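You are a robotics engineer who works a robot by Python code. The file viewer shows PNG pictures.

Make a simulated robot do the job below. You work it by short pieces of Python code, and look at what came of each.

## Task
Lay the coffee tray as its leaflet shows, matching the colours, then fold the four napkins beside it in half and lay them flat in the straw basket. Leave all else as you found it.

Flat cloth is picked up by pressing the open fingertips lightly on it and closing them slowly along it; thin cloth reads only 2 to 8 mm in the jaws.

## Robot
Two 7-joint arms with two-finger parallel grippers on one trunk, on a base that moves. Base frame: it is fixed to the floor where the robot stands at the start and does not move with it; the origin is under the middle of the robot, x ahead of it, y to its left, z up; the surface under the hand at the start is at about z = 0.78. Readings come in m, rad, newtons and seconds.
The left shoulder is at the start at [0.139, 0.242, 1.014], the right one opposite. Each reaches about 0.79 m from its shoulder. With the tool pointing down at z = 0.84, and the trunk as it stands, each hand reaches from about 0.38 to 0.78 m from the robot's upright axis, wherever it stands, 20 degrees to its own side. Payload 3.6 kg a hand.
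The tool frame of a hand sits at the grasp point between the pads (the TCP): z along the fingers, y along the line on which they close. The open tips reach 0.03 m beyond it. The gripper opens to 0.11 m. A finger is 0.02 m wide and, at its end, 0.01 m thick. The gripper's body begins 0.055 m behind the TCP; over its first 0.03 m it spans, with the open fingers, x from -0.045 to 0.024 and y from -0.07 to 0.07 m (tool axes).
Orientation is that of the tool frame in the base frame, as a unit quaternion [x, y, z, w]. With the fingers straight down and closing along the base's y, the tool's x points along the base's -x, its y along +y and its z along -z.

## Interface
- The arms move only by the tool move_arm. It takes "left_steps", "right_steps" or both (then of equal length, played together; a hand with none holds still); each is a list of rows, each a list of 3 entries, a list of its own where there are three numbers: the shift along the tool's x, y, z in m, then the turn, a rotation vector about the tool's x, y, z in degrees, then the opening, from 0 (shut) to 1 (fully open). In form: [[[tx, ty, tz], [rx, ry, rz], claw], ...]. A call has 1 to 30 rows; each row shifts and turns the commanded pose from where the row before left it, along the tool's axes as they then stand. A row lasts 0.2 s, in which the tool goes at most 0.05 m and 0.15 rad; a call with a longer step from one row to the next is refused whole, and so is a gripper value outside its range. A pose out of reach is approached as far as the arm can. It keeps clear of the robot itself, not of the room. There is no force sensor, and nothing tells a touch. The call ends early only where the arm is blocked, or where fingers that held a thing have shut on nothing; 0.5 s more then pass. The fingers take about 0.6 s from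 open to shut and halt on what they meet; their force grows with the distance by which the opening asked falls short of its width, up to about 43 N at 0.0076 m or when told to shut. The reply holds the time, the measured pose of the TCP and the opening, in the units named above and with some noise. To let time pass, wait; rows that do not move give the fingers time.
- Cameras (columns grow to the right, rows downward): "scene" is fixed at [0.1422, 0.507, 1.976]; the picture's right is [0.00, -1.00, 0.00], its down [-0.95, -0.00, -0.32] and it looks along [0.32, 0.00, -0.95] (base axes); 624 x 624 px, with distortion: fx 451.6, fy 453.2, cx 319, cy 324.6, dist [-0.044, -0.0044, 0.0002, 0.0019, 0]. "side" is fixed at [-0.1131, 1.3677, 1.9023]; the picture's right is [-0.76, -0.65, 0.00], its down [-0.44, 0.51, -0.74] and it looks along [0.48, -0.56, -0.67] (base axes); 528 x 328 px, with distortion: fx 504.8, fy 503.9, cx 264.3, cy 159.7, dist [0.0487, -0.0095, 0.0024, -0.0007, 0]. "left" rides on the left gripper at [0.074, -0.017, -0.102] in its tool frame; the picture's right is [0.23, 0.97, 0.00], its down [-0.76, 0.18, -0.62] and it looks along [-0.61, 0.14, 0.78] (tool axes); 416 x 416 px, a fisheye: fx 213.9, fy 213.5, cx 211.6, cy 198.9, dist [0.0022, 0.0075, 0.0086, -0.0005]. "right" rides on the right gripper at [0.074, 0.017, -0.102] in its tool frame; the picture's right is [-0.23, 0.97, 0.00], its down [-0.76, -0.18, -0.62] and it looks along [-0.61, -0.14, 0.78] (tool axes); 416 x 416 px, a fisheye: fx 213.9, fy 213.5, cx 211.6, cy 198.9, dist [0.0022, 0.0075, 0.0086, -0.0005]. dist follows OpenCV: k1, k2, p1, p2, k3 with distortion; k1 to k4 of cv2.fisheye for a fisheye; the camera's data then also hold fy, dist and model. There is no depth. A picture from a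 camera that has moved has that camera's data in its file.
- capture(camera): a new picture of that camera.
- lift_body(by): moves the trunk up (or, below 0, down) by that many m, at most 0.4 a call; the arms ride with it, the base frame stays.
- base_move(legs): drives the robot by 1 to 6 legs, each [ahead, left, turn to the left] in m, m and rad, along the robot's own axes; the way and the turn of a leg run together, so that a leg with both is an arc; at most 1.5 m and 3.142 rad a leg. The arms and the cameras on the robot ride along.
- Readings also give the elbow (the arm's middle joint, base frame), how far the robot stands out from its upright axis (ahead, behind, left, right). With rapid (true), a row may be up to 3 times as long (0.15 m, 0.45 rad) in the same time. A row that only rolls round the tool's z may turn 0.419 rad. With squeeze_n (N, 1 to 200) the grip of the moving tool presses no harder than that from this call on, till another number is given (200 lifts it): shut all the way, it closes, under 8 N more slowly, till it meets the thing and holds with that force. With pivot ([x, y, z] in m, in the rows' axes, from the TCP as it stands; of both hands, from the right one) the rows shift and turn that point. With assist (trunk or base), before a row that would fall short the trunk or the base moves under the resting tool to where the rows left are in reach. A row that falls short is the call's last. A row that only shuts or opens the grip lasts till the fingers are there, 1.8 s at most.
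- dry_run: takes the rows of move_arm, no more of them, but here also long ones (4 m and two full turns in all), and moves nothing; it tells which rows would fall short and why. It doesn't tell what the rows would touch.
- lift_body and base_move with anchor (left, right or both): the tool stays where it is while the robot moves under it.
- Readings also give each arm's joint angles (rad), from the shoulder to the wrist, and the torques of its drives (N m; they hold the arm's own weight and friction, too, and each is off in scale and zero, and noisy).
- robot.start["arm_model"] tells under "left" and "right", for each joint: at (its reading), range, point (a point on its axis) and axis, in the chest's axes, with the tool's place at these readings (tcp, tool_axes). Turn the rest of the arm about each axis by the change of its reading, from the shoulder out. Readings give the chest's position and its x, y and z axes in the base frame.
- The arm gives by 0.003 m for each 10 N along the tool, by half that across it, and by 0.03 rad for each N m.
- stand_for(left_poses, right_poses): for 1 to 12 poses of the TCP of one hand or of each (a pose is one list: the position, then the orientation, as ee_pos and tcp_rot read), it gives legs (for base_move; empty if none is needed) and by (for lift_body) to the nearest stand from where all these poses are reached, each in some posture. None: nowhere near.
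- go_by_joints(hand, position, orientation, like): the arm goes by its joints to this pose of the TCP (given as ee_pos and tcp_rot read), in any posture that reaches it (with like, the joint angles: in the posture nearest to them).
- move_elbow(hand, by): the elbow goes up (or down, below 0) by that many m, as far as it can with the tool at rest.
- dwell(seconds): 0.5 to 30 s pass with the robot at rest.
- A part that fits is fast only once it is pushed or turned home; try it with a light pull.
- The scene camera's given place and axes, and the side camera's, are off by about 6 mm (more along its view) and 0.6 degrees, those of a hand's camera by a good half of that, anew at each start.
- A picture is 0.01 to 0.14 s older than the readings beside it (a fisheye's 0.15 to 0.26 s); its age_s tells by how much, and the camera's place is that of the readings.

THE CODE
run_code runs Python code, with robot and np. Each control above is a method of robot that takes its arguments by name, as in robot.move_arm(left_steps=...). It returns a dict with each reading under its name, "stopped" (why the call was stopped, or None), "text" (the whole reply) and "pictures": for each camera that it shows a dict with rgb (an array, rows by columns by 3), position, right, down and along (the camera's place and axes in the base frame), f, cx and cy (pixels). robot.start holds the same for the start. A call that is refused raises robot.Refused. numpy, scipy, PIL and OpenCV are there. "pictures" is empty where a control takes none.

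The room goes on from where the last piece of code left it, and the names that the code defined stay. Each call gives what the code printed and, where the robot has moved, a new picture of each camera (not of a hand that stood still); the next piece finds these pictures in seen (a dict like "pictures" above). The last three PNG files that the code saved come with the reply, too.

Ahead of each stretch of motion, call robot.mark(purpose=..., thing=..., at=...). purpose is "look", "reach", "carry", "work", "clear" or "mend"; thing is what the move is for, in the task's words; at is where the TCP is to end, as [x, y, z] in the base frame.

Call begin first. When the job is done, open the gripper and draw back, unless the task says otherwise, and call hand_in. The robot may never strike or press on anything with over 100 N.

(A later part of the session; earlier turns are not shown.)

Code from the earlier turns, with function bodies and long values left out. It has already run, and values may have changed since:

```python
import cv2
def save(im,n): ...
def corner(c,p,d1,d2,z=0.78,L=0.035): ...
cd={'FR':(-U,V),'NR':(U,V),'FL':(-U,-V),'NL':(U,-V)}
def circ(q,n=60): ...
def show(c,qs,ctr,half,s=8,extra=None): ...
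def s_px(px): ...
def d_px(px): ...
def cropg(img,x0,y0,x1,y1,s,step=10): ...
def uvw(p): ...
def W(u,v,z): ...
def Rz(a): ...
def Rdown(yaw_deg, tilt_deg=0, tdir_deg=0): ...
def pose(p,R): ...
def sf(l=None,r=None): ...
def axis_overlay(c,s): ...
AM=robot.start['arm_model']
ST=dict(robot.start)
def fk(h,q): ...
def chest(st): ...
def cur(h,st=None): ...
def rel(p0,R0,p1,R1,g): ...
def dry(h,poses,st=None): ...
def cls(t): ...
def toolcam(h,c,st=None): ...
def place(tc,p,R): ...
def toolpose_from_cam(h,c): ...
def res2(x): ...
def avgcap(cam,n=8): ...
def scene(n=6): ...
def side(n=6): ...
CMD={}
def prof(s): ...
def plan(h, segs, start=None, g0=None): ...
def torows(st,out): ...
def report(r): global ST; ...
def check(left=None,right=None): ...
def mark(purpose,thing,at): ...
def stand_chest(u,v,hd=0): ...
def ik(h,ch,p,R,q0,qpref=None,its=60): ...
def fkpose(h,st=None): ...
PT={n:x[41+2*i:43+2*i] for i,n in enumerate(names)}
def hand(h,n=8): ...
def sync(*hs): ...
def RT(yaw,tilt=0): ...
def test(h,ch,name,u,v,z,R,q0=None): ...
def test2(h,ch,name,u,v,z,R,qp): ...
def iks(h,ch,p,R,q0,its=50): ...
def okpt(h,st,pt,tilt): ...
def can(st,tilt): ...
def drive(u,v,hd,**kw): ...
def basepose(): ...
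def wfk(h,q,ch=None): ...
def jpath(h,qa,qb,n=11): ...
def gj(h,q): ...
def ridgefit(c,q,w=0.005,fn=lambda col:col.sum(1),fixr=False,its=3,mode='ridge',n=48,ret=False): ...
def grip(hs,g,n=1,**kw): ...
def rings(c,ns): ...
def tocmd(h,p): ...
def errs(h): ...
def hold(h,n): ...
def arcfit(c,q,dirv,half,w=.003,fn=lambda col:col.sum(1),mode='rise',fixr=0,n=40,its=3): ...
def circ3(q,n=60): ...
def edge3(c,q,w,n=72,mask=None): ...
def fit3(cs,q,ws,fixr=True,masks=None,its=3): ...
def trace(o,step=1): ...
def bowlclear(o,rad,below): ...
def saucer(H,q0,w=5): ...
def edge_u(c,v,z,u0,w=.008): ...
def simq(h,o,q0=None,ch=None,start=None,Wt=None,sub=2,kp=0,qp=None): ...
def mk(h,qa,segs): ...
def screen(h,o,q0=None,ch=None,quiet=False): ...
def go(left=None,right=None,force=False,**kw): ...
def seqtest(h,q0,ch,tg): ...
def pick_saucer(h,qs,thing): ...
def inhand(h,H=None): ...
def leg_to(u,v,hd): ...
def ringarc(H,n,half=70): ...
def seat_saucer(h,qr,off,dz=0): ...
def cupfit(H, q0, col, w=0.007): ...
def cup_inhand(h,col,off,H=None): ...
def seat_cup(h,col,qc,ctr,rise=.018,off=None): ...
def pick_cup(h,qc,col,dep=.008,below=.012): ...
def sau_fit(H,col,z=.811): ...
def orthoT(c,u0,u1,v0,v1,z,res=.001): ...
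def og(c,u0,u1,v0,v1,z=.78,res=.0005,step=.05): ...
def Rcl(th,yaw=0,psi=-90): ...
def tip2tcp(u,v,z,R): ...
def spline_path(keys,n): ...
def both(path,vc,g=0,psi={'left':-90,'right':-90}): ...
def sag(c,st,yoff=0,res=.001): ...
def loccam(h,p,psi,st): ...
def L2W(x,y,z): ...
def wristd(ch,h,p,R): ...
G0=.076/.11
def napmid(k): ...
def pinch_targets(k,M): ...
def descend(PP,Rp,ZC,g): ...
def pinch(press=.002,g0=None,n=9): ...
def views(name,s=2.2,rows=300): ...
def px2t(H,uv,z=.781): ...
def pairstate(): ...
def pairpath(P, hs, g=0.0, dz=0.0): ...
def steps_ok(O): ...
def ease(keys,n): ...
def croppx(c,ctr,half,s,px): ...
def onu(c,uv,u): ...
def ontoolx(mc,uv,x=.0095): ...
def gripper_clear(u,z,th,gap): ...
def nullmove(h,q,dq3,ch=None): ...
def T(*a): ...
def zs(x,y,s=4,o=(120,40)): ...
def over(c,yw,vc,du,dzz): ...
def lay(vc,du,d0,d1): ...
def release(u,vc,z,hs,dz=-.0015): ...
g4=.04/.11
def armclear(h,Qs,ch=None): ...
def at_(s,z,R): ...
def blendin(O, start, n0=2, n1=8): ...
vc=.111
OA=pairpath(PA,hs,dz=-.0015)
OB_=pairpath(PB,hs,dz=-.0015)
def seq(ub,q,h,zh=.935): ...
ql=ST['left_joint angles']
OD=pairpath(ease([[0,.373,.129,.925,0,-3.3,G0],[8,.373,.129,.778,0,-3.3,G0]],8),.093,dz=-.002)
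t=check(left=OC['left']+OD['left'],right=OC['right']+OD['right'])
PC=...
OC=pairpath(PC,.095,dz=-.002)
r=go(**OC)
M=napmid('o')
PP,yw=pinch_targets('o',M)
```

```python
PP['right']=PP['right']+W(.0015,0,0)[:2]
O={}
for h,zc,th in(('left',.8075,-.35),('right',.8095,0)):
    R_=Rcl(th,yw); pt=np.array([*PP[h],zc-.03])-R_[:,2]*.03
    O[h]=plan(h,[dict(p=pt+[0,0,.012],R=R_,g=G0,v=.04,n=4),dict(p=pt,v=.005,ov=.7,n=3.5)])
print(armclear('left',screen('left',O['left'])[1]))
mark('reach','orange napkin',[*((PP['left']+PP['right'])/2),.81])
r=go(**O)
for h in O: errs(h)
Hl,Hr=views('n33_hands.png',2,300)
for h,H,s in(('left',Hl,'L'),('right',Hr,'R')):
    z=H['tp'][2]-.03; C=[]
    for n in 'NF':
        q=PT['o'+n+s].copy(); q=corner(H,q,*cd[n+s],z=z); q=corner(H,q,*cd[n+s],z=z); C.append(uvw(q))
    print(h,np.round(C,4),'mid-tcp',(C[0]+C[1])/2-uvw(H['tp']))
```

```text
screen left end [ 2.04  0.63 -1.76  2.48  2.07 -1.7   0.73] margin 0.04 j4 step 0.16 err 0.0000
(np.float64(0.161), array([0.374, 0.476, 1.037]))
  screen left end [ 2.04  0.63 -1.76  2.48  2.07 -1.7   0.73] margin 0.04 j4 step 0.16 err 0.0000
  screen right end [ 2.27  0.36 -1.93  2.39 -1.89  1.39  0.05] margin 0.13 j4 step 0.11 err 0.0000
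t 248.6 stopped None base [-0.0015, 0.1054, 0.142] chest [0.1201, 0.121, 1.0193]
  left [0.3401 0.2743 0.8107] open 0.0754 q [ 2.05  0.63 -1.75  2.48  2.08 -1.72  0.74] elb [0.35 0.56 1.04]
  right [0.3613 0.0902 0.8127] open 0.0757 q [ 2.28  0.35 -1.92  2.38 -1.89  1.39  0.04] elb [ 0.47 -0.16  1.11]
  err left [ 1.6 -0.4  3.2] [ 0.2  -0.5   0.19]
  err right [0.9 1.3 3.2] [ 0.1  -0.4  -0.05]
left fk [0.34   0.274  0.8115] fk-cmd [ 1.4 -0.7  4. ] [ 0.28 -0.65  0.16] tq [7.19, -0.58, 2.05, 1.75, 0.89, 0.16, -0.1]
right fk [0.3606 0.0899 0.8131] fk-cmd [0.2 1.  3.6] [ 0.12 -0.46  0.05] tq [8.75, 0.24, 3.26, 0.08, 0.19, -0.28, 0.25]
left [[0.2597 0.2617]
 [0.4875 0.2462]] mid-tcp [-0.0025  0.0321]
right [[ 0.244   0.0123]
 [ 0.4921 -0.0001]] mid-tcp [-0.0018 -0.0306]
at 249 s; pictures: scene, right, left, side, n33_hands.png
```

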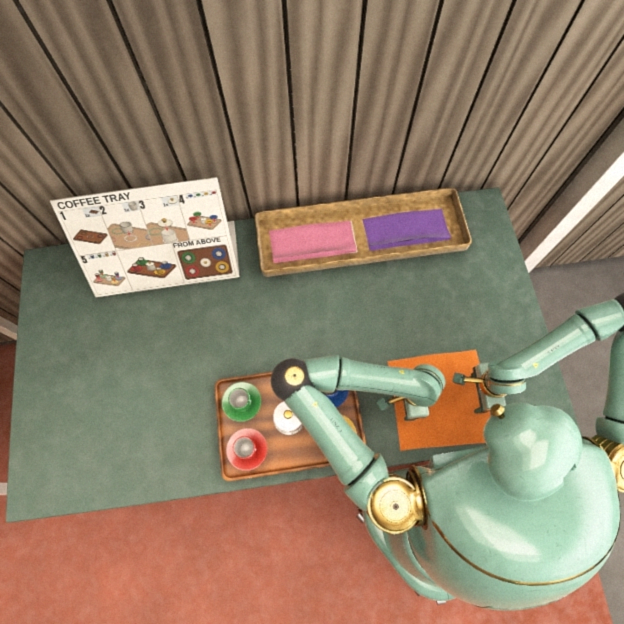

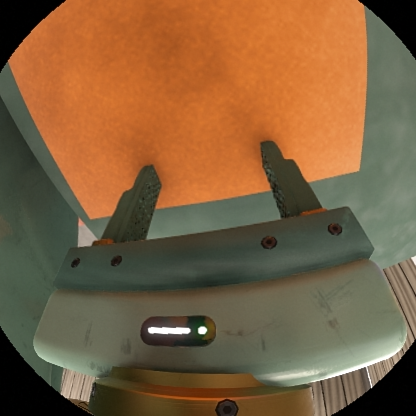

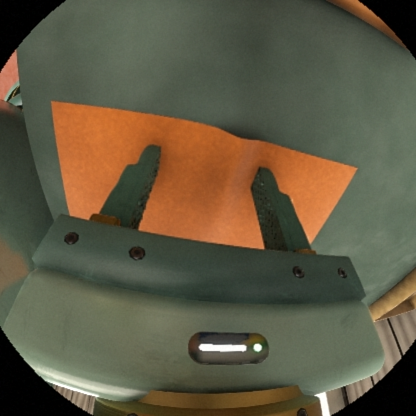

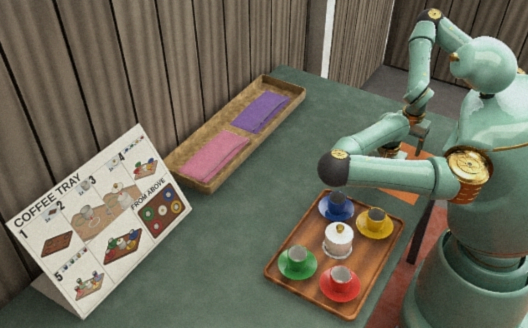

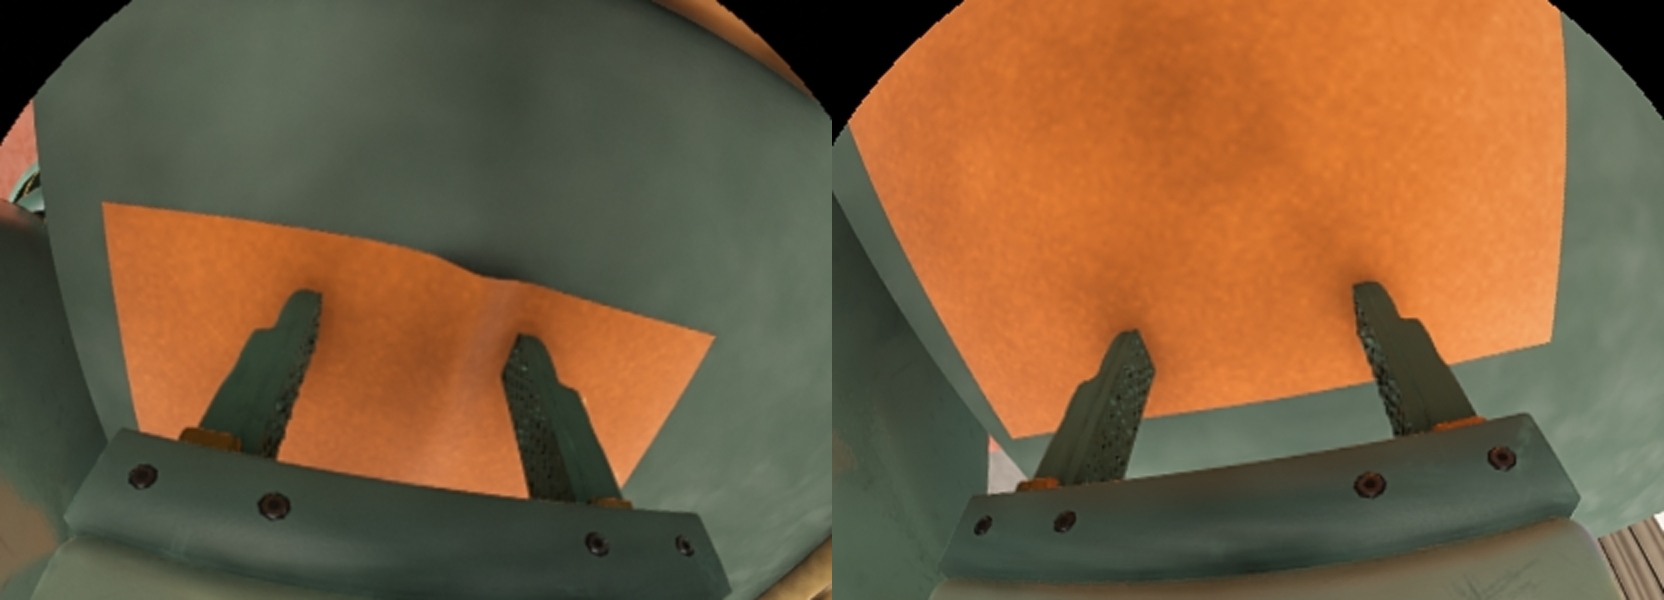

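```python
print(r['text'])
rr=robot.capture(camera='left'); print(rr['text'])
Hl=hand('left',16)
z=Hl['tp'][2]-.03; t=uvw(Hl['tp'])
print([np.round(px2t(Hl,c,z)-t,4) for c in[(51.3,101),(357.5,168.5)]])
print('tips now',[np.round(px2t(Hl,c,z)-t,4) for c in[(160,146.5),(257.5,168)]],'at 0.0754 before',[np.round(px2t(Hl,c,z)-t,4) for c in[(154,145),(264,169.5)]])
save(og(Hl,.23,.52,.1,.29,z=z,res=.0003,step=.02),'n34_o.png')
save(cv2.resize(Hl['rgb'][80:290,30:380],None,fx=4,fy=4,interpolation=cv2.INTER_CUBIC),'n34_z.png')
```

```text
t: 248.6
left_ee_pos: [0.3401, 0.2743, 0.8107]
left_tcp_rot: [0.674, 0.738, 0.002, 0.0]
left_opening: 0.0754
left_joint angles: [2.046, 0.627, -1.749, 2.475, 2.08, -1.716, 0.738]
left_joint torques: [7.19, -0.58, 2.05, 1.75, 0.89, 0.16, -0.1]
left_elbow: [0.3451, 0.56, 1.0429]
right_ee_pos: [0.3613, 0.0902, 0.8127]
right_tcp_rot: [0.676, 0.737, 0.003, 0.002]
right_opening: 0.0757
right_joint angles: [2.278, 0.354, -1.923, 2.384, -1.887, 1.393, 0.045]
right_joint torques: [8.75, 0.24, 3.26, 0.08, 0.19, -0.28, 0.25]
right_elbow: [0.468, -0.155, 1.1119]
left joints allow a turn about the tool's z of: [4.363, -2.443]
right joints allow a turn about the tool's z of: [3.665, -3.142]
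trunk travel left (down, up): [-0.133, 0.63]
robot x, y, heading: [-0.0015, 0.1054, 0.142]
stands out: [0.49, 0.3, 0.47, 0.4]
chest position: [0.1201, 0.121, 1.0193]
chest axes: [[0.9323, 0.1367, -0.3349], [-0.145, 0.9894, 0.0003], [0.3314, 0.0483, 0.9422]]
taken
[array([-0.1159,  0.0396]), array([0.1192, 0.0238])]
tips now [array([-0.0338,  0.011 ]), array([0.0345, 0.0057])] at 0.0754 before [array([-0.038 ,  0.0116]), array([0.0395, 0.0054])]
at 249 s; pictures: n34_o.png, n34_z.png
```

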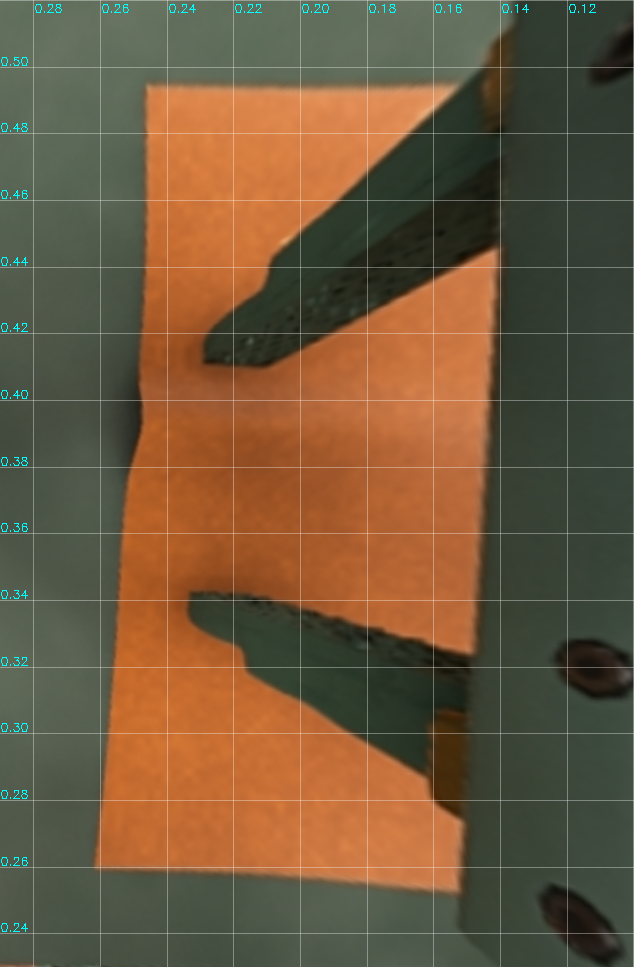

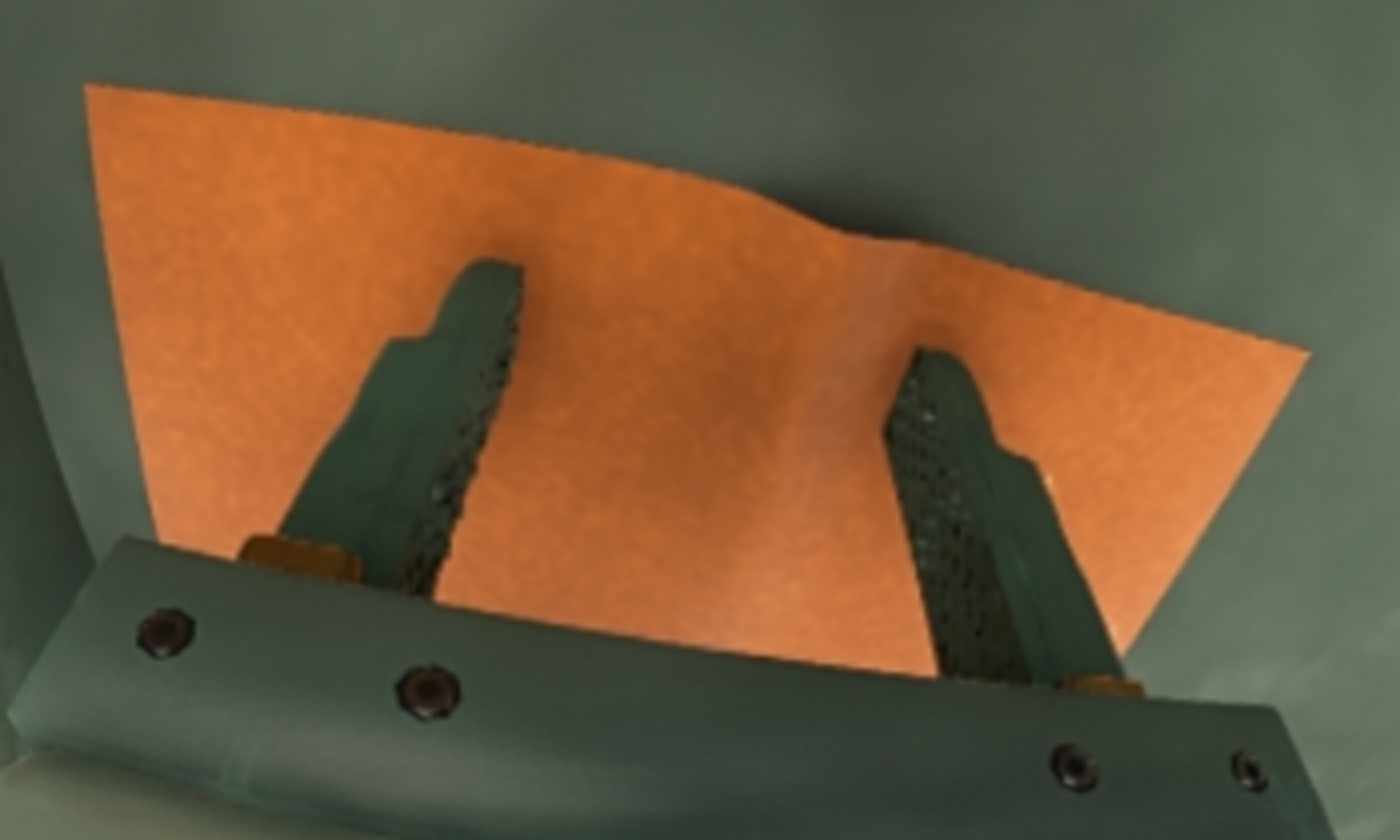

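```python
O={}
for h in('left','right'):
    p,R=CMD[h]; e=fkpose(h)[0][2]-p[2]; dz_=e-.0046
    ws=list(np.linspace(.076,.014,10)[1:])+[0.,0.]
    if h=='left': ws[0]=.066; ws[1]=.0605
    O[h]=[(p+[0,0,dz_+.00003*i],R,w/.11) for i,w in enumerate(ws)]
mark('work','orange napkin',[*((PP['left']+PP['right'])/2),.812])
r=go(**O,squeeze_n=200)
for h in O: errs(h)
Hl,Hr=views('n35_hands.png',2,300)
a=og(Hl,.24,.51,-.02,.28,z=Hl['tp'][2]-.03,res=.0004); b=og(Hr,.24,.51,-.02,.28,z=Hr['tp'][2]-.03,res=.0004)
save(np.hstack([a,b]),'n35_o.png'); print(uvw(Hl['tp']),uvw(Hr['tp']))
```

```text
screen left end [ 2.03  0.63 -1.75  2.47  2.07 -1.71  0.73] margin 0.04 j4 step 0.02 err 0.0000
  screen right end [ 2.27  0.35 -1.93  2.38 -1.89  1.39  0.04] margin 0.13 j4 step 0.01 err 0.0000
t 256.0 stopped None base [-0.0015, 0.1054, 0.142] chest [0.1196, 0.1213, 1.0193]
  left [0.3388 0.274  0.8106] open 0.0041 q [ 2.04  0.63 -1.75  2.47  2.08 -1.71  0.73] elb [0.35 0.56 1.04]
  right [0.3611 0.0901 0.8127] open 0.0023 q [ 2.27  0.36 -1.92  2.38 -1.88  1.39  0.04] elb [ 0.47 -0.16  1.11]
  err left [ 0.3 -0.7  3.4] [ 0.11 -0.26 -0.05]
  err right [0.7 1.2 3.9] [ 0.32  0.01 -0.21]
left fk [0.3386 0.2738 0.8111] fk-cmd [ 0.1 -0.9  3.9] [ 0.11 -0.24  0.02] tq [8.37, -0.49, 2.8, 0.06, 0.34, 0.32, -0.01]
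right fk [0.3603 0.0901 0.8131] fk-cmd [-0.1  1.1  4.3] [ 0.33  0.02 -0.13] tq [8.14, 0.92, 2.46, -0.36, 0.03, 0.04, 0.26]
[0.3748 0.2218] [0.3696 0.0369]
at 256 s; pictures: scene, right, left, side, n35_hands.png, n35_o.png
```

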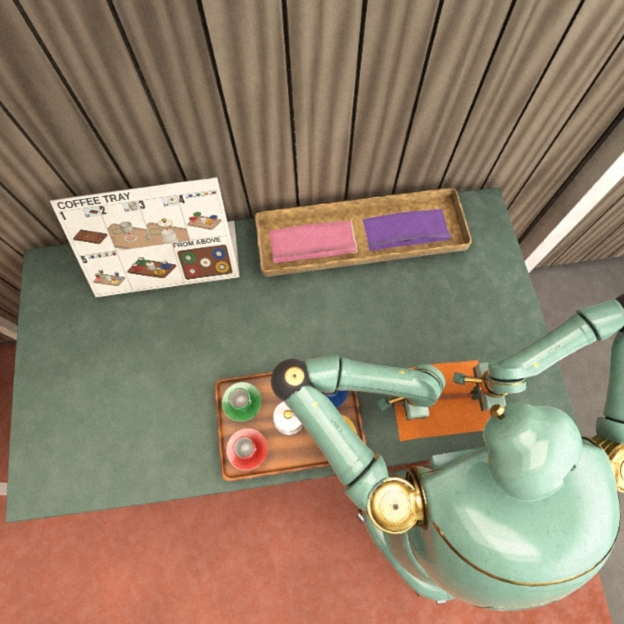

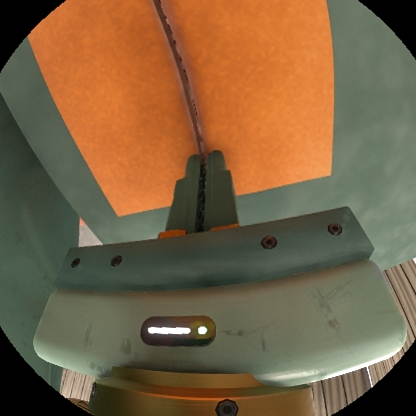

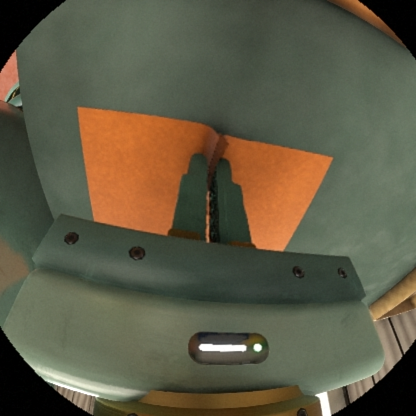

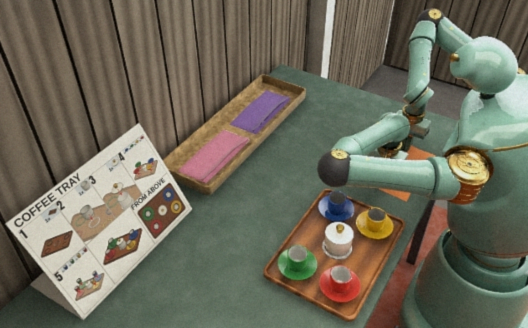

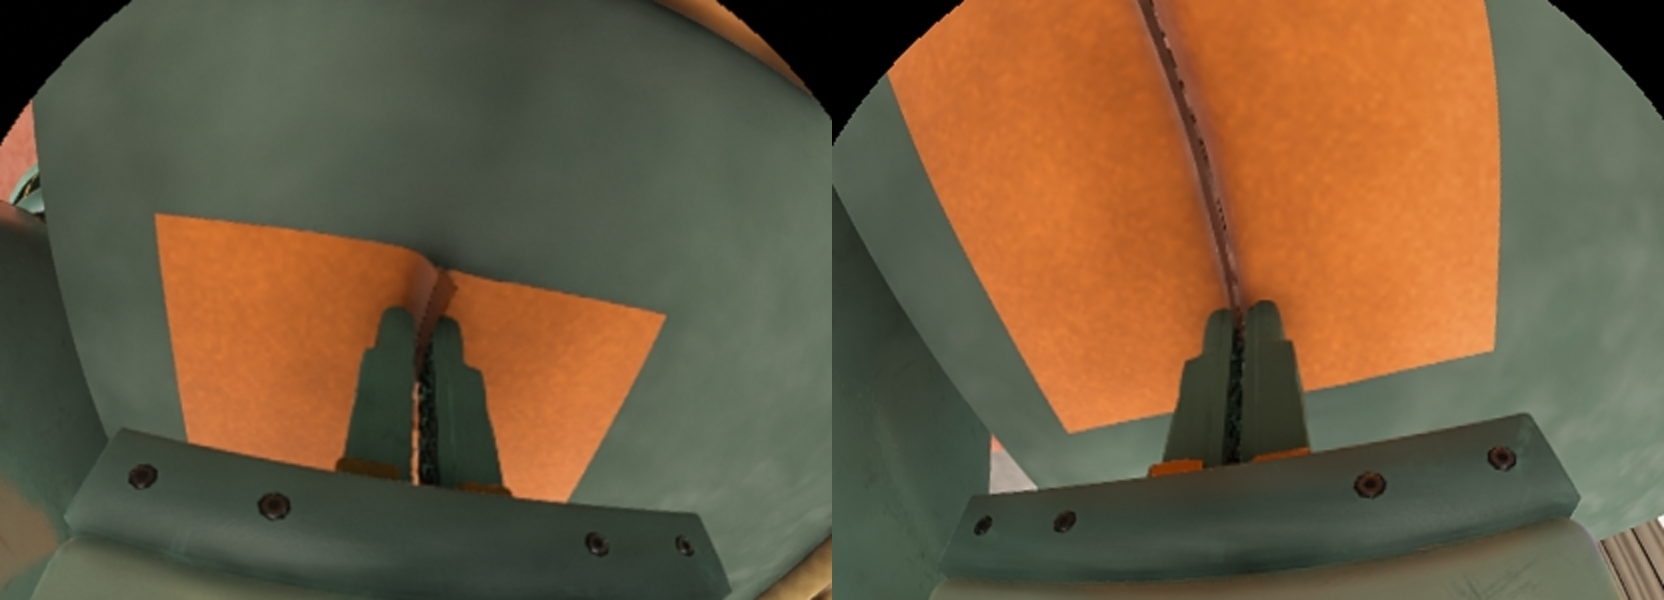

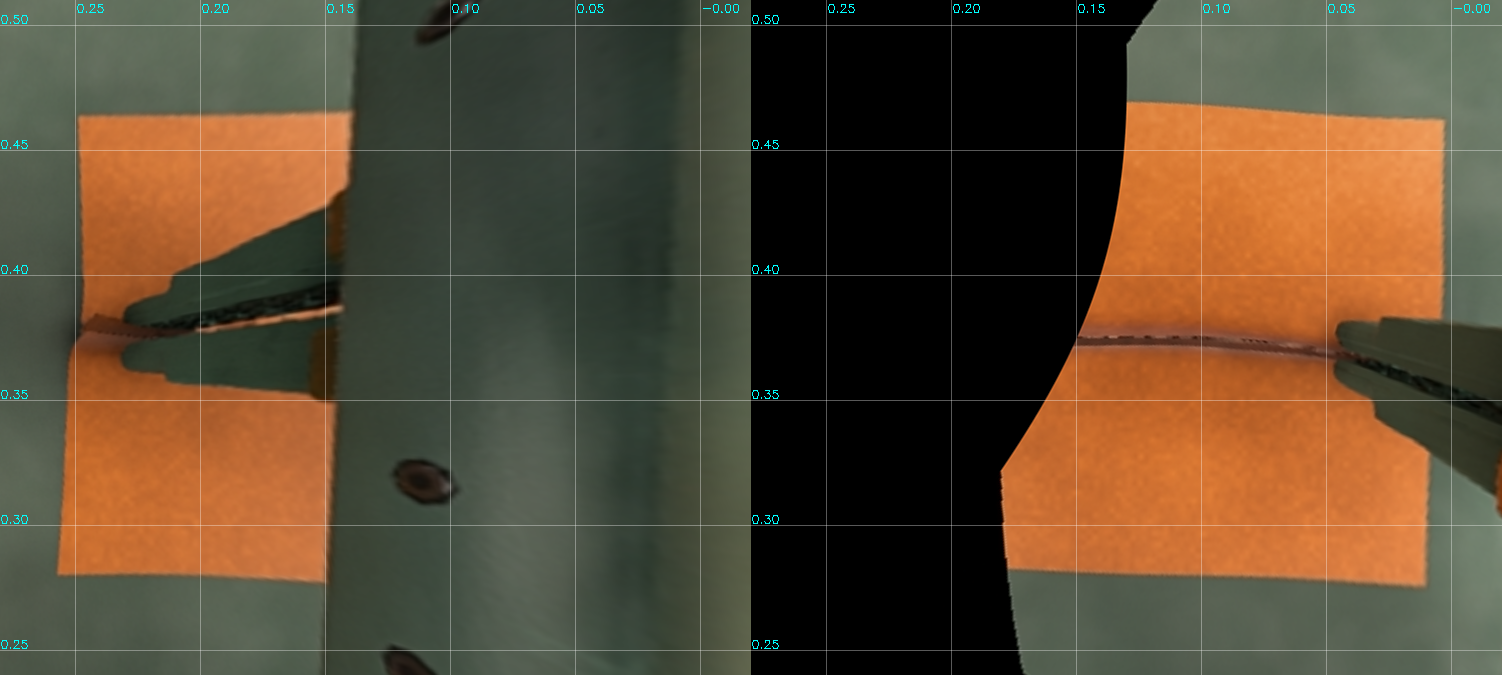

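```python
c,hs,yw,dz=pairstate(); print(c,hs,yw,dz); hs-=.0015
PE=ease([[0,*c,0,yw],[3,c[0]+.001,c[1],c[2]+.025,0,yw],[10,c[0]+.014,c[1]-.002,.903,0,yw*.6],[14,c[0]+.06,c[1]-.005,.925,0,yw*.3]],14)
OE=blendin(pairpath(PE,hs,dz=-.0015),pairpath([[*c,0,yw]],hs,dz=-.0015)); steps_ok(OE)
print(armclear('left',screen('left',OE['left'])[1]))
mark('work','orange napkin',W(c[0]+.06,c[1]-.005,.955))
r=go(**OE)
views('n36_hands.png',2,300)
```

```text
[0.3721 0.1292 0.778 ] 0.09350244026015452 -1.570123113411292 -0.0008307378629260898
left 14 max step 0.0169 0.42
right 14 max step 0.0174 0.41
  screen left end [ 2.38  0.63 -1.6   2.17  2.63 -1.9   0.56] margin 0.04 j4 step 0.07 err 0.0000
(np.float64(0.162), array([0.372, 0.476, 1.038]))
  screen left end [ 2.38  0.63 -1.6   2.17  2.63 -1.9   0.56] margin 0.04 j4 step 0.07 err 0.0000
  screen right end [ 2.53  0.46 -1.75  2.09 -1.54  1.69 -0.54] margin 0.13 j4 step 0.07 err 0.0000
t 259.4 stopped None base [-0.0015, 0.1054, 0.142] chest [0.1207, 0.1215, 1.019]
  left [0.3978 0.2767 0.9516] open 0.0023 q [ 2.39  0.62 -1.61  2.17  2.63 -1.88  0.56] elb [0.32 0.56 1.14]
  right [0.4238 0.0945 0.9557] open 0.0023 q [ 2.53  0.47 -1.75  2.09 -1.54  1.68 -0.54] elb [ 0.43 -0.19  1.18]
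  err left [ 0.9  0.  -1.9] [0.08 0.09 0.16]
  err right [ 1.7  0.1 -0.8] [ 0.24  0.1  -0.33]
at 260 s; pictures: scene, right, left, side, n36_hands.png
```

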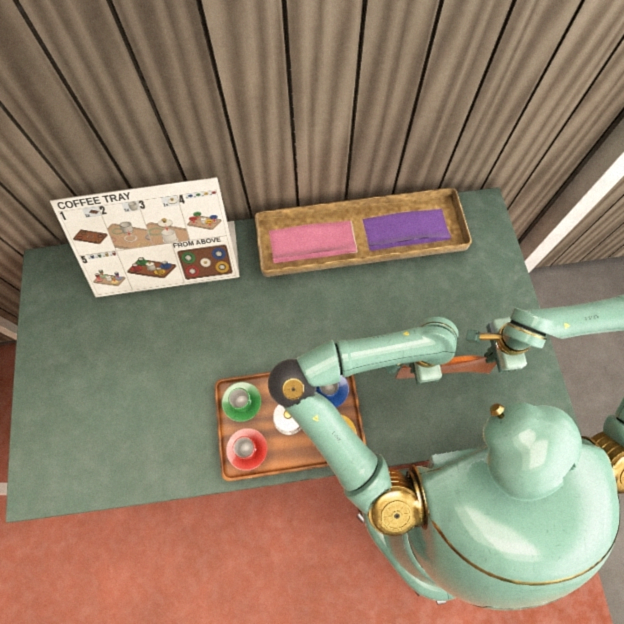

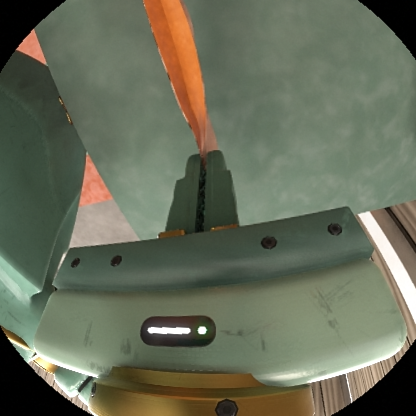

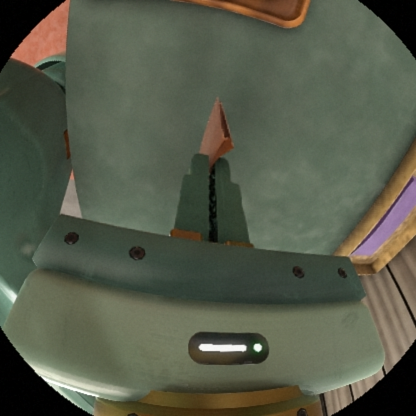

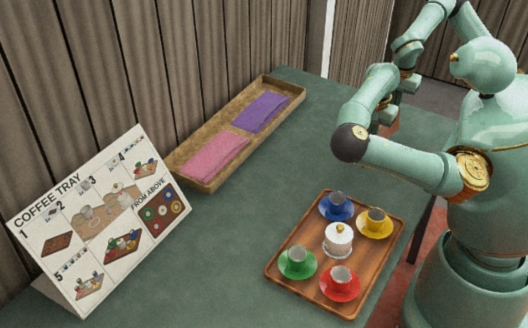

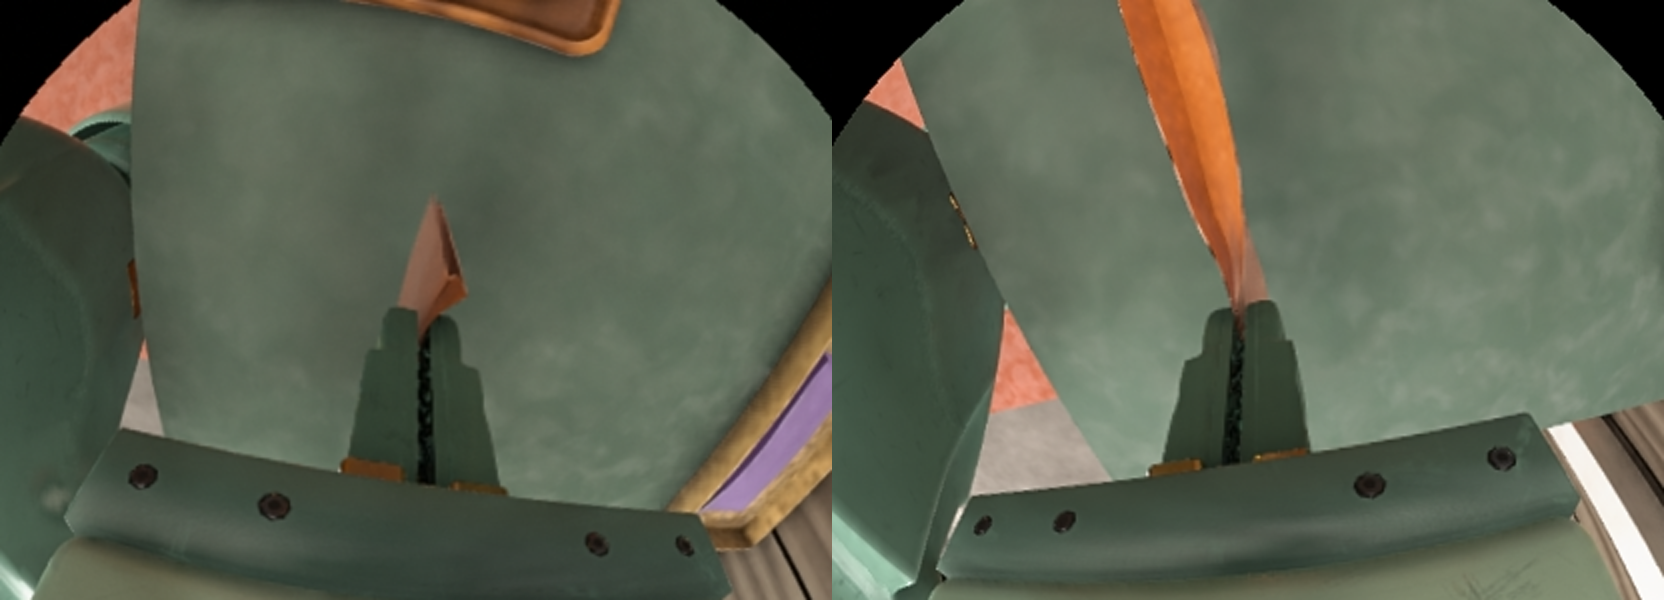

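```python
c,_,yw,dz=pairstate(); vc=.109
PA=ease([[0,*c,0,yw],[7,.62,vc+.003,.937,4,0],[13,.79,vc,.94,38,0],[17,.905,vc,.935,66,0],[21.5,.943,vc,.899,76,0]],23)
OA=pairpath(PA,hs,dz=-.0015); PB=lay(vc,0,.002,.009); PB[:,0]+=np.linspace(0,.002,len(PB)); OB_=pairpath(PB,hs,dz=-.0015)
steps_ok(OA)
for h in OA:
    ok,Qs=screen(h,OA[h]+OB_[h])
    if h=='left': print(armclear(h,Qs))
mark('carry','orange napkin',W(.914,vc,.906))
r=go(**OA)
Hl,Hr=views('n37_hands.png',2,300)
D=side(); save(cv2.resize(D['rgb'][40:160,200:360],None,fx=6,fy=6,interpolation=cv2.INTER_CUBIC),'n37_side.png')
```

```text
left 23 max step 0.0327 7.64
right 23 max step 0.0329 7.64
  screen left end [ 1.83  0.05 -1.46  0.61  1.4  -1.22 -0.57] margin 0.24 j5 step 0.19 err 0.0000
(np.float64(0.144), array([0.467, 0.333, 0.982]))
  screen right end [ 1.96 -0.01 -1.91  0.56 -1.94  1.07 -1.16] margin 0.10 j5 step 0.14 err 0.0000
  screen left end [ 1.83  0.   -1.65  0.52  0.47 -0.6  -0.04] margin 0.24 j5 step 0.19 err 0.0000
  screen right end [ 1.91 -0.07 -2.01  0.45 -2.72  0.55 -0.19] margin 0.14 j5 step 0.13 err 0.0000
t 265.0 stopped None base [-0.0015, 0.1054, 0.142] chest [0.1213, 0.1218, 1.0183]
  left [0.8762 0.3305 0.9028] open 0.0023 q [ 1.82  0.01 -1.61  0.52  0.46 -0.61 -0.08] elb [0.42 0.38 0.98]
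  right [0.9027 0.1514 0.9061] open 0.0023 q [ 1.9  -0.08 -2.    0.43 -2.7   0.54 -0.22] elb [ 0.47 -0.02  1.  ]
  err left [ 1.1 -0.9 -2. ] [-0.31  0.26 -0.33]
  err right [ 0.9  2.  -1.7] [-0.2   0.21  0.06]
at 265 s; pictures: scene, right, left, side, n37_hands.png, n37_side.png
```

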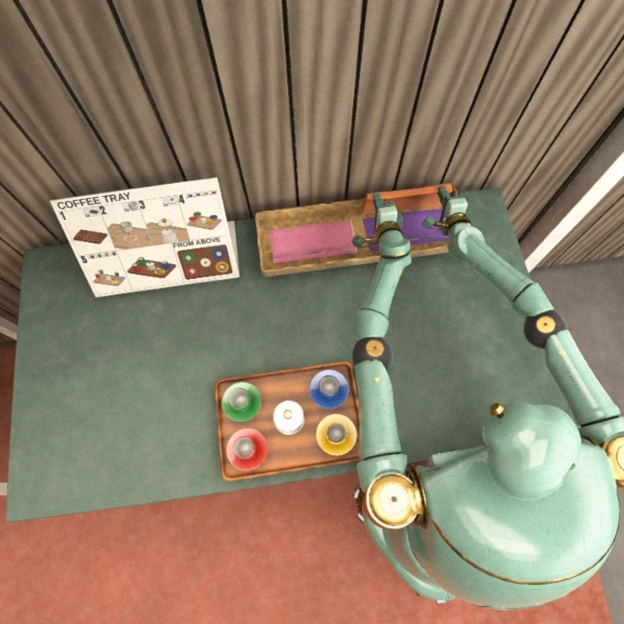

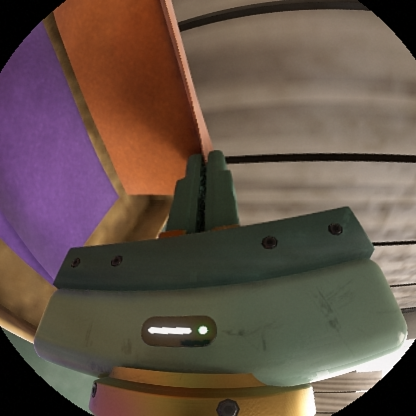

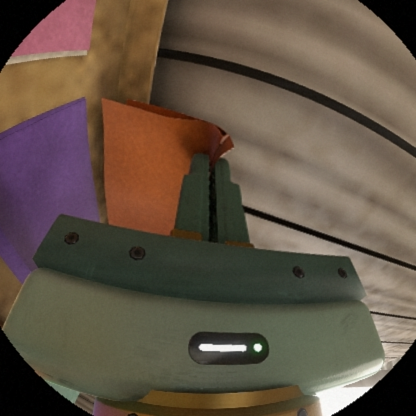

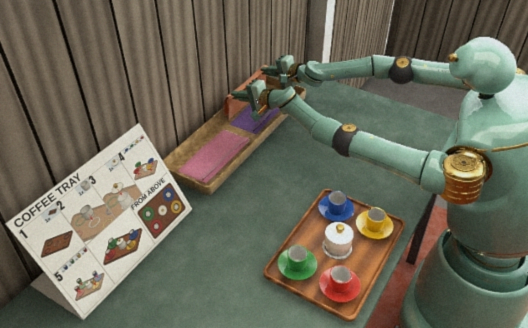

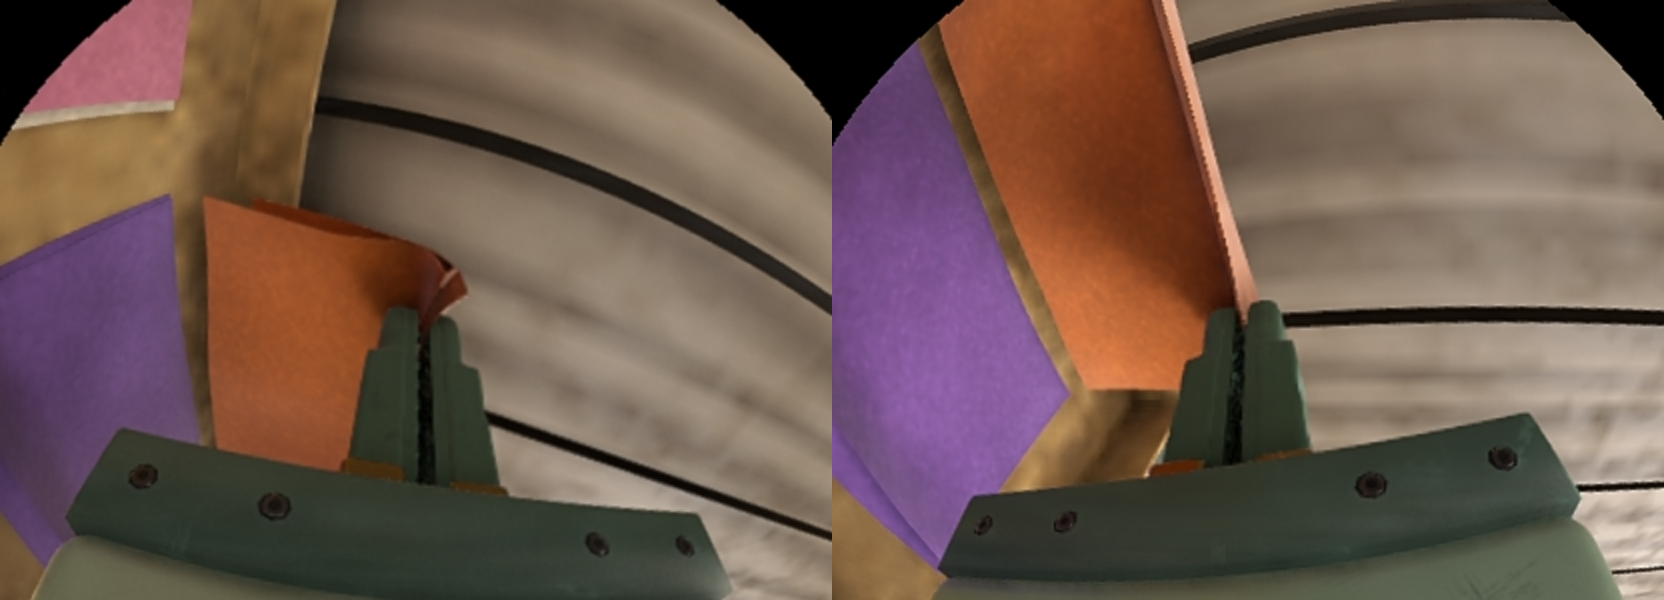

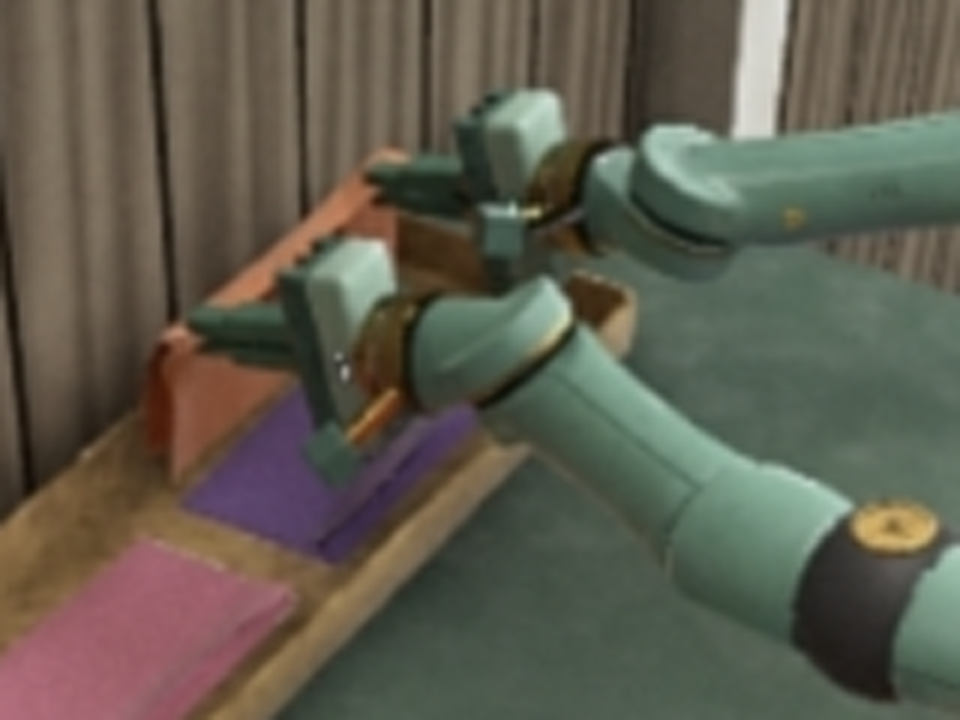

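```python
mark('carry','orange napkin',W(.838,vc,.83))
r=go(**OB_)
for h in OB_: errs(h)
Hl,Hr=views('n38_hands.png',2.2,300)
S=scene(); save(cv2.resize(S['rgb'][180:280,340:480],None,fx=7,fy=7,interpolation=cv2.INTER_CUBIC),'n38_scene.png')
```

```text
screen left end [ 1.82  0.05 -1.42  0.62  1.37 -1.24 -0.57] margin 0.41 j2 step 0.13 err 0.0000
  screen right end [ 1.96 -0.01 -1.91  0.57 -1.95  1.07 -1.15] margin 0.09 j5 step 0.14 err 0.0000
t 268.9 stopped None base [-0.0015, 0.1054, 0.142] chest [0.1209, 0.1216, 1.0194]
  left [0.8011 0.3193 0.8274] open 0.0023 q [ 1.81  0.04 -1.42  0.62  1.36 -1.23 -0.57] elb [0.41 0.39 0.99]
  right [0.829  0.1387 0.83  ] open 0.0023 q [ 1.95 -0.02 -1.89  0.53 -1.94  1.07 -1.18] elb [ 0.48 -0.04  1.01]
  err left [ 0.7 -1.2 -1.4] [-0.05 -0.18 -0.26]
  err right [ 2.   0.3 -1.8] [0.42 0.09 0.07]
left fk [0.8005 0.3182 0.8277] fk-cmd [ 0.1 -2.3 -1. ] [-0.02 -0.25 -0.33] tq [21.11, 2.2, 4.1, -0.18, -0.74, -0.27, 0.02]
right fk [0.8284 0.1388 0.8306] fk-cmd [ 1.4  0.4 -1.2] [0.36 0.17 0.09] tq [19.31, 2.27, 2.94, -3.04, -0.46, -0.23, 0.25]
at 269 s; pictures: scene, right, left, side, n38_hands.png, n38_scene.png
```

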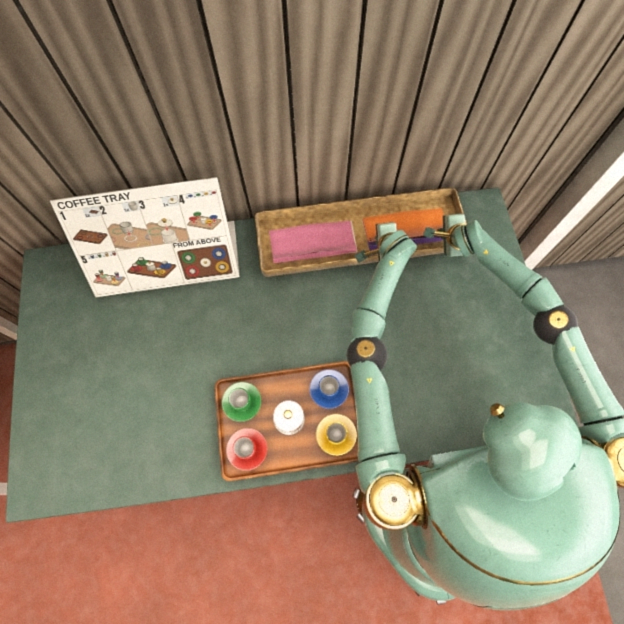

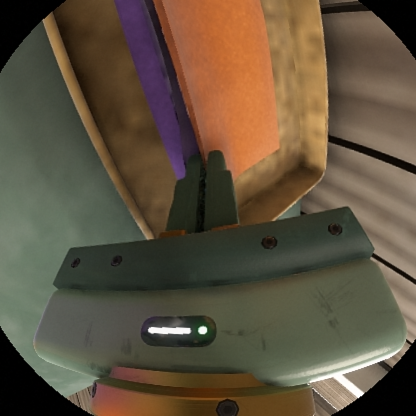

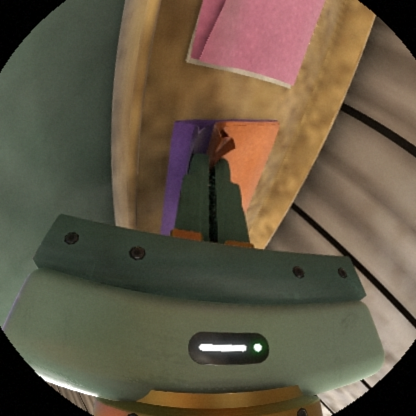

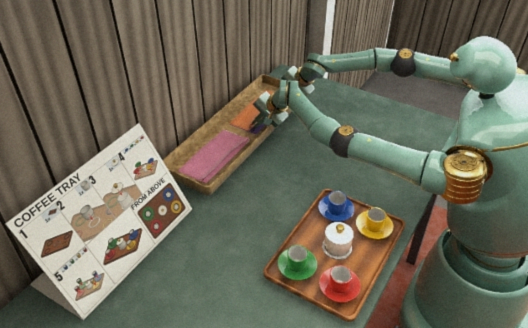

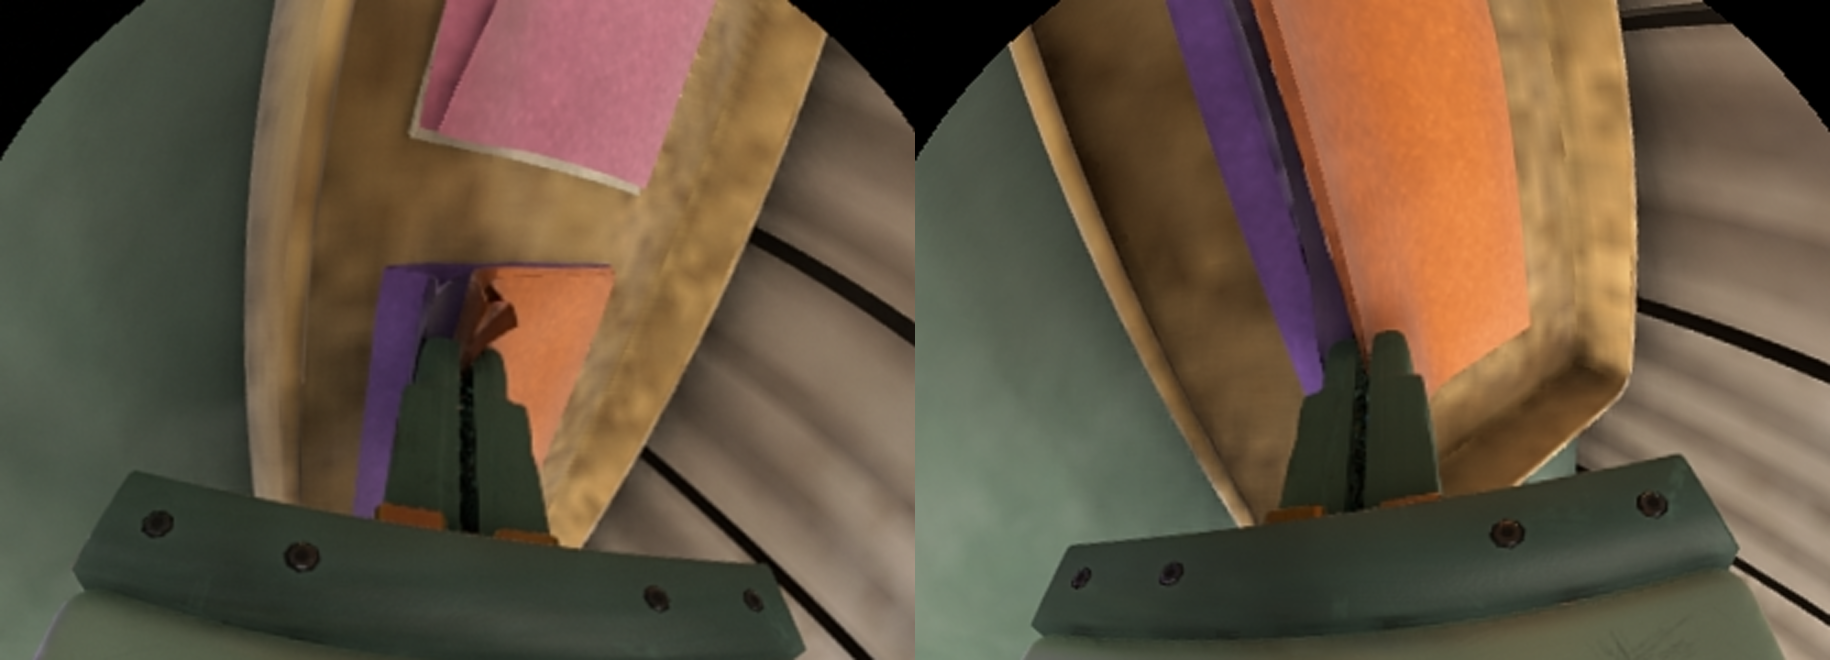

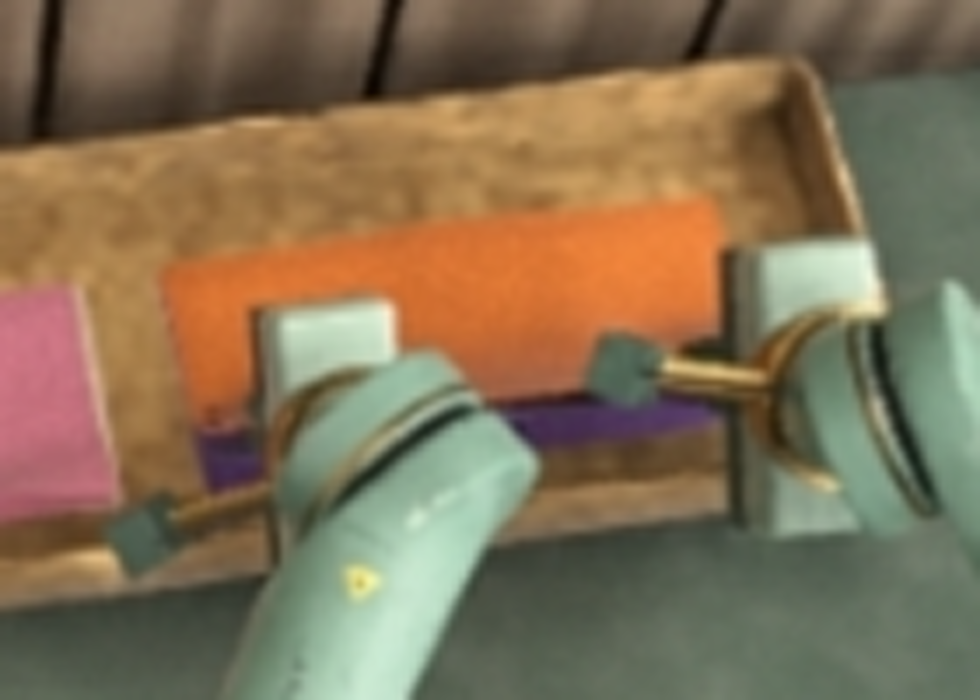

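```python
O=release(.856,vc,.806,hs); steps_ok(O)
mark('clear','orange napkin',W(.777,vc,.927))
r=go(**O)
Hl=hand('left',24);Hr=hand('right',24); HlP2,HrP2=Hl,Hr
save(np.hstack([cv2.resize(Hl['rgb'][80:250,165:290],None,fx=6,fy=6,interpolation=cv2.INTER_CUBIC),cv2.resize(Hr['rgb'][0:170,165:290],None,fx=6,fy=6,interpolation=cv2.INTER_CUBIC)]),'n39_zoom.png')
a=og(Hl,.79,1.0,-.06,.28,z=.79,res=.0004); b=og(Hr,.79,1.0,-.06,.28,z=.79,res=.0004)
save(np.vstack([a,b]),'n39_ortho.png')
D=side(); save(cv2.resize(D['rgb'][65:175,190:320],None,fx=7,fy=7,interpolation=cv2.INTER_CUBIC),'n39_side.png')
```

```text
left 12 max step 0.02 2.54
right 12 max step 0.02 2.54
  screen left end [ 1.97  0.18 -1.35  0.93  1.71 -1.74 -0.3 ] margin 0.45 j2 step 0.09 err 0.0000
  screen right end [ 2.22  0.12 -1.91  0.89 -1.86  1.42 -1.2 ] margin 0.39 j2 step 0.07 err 0.0000
t 271.7 stopped None base [-0.0015, 0.1054, 0.142] chest [0.1209, 0.1217, 1.0192]
  left [0.7398 0.3115 0.9239] open 0.0403 q [ 1.98  0.18 -1.37  0.93  1.72 -1.73 -0.3 ] elb [0.41 0.44 1.04]
  right [0.7678 0.13   0.9272] open 0.0403 q [ 2.21  0.12 -1.91  0.88 -1.86  1.42 -1.21] elb [ 0.47 -0.08  1.1 ]
  err left [ 0.3 -0.  -1.6] [ 0.11 -0.05 -0.16]
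  err right [ 1.6  0.5 -1.3] [0.15 0.03 0.02]
at 272 s; pictures: scene, right, left, side, n39_zoom.png, n39_ortho.png, n39_side.png
```

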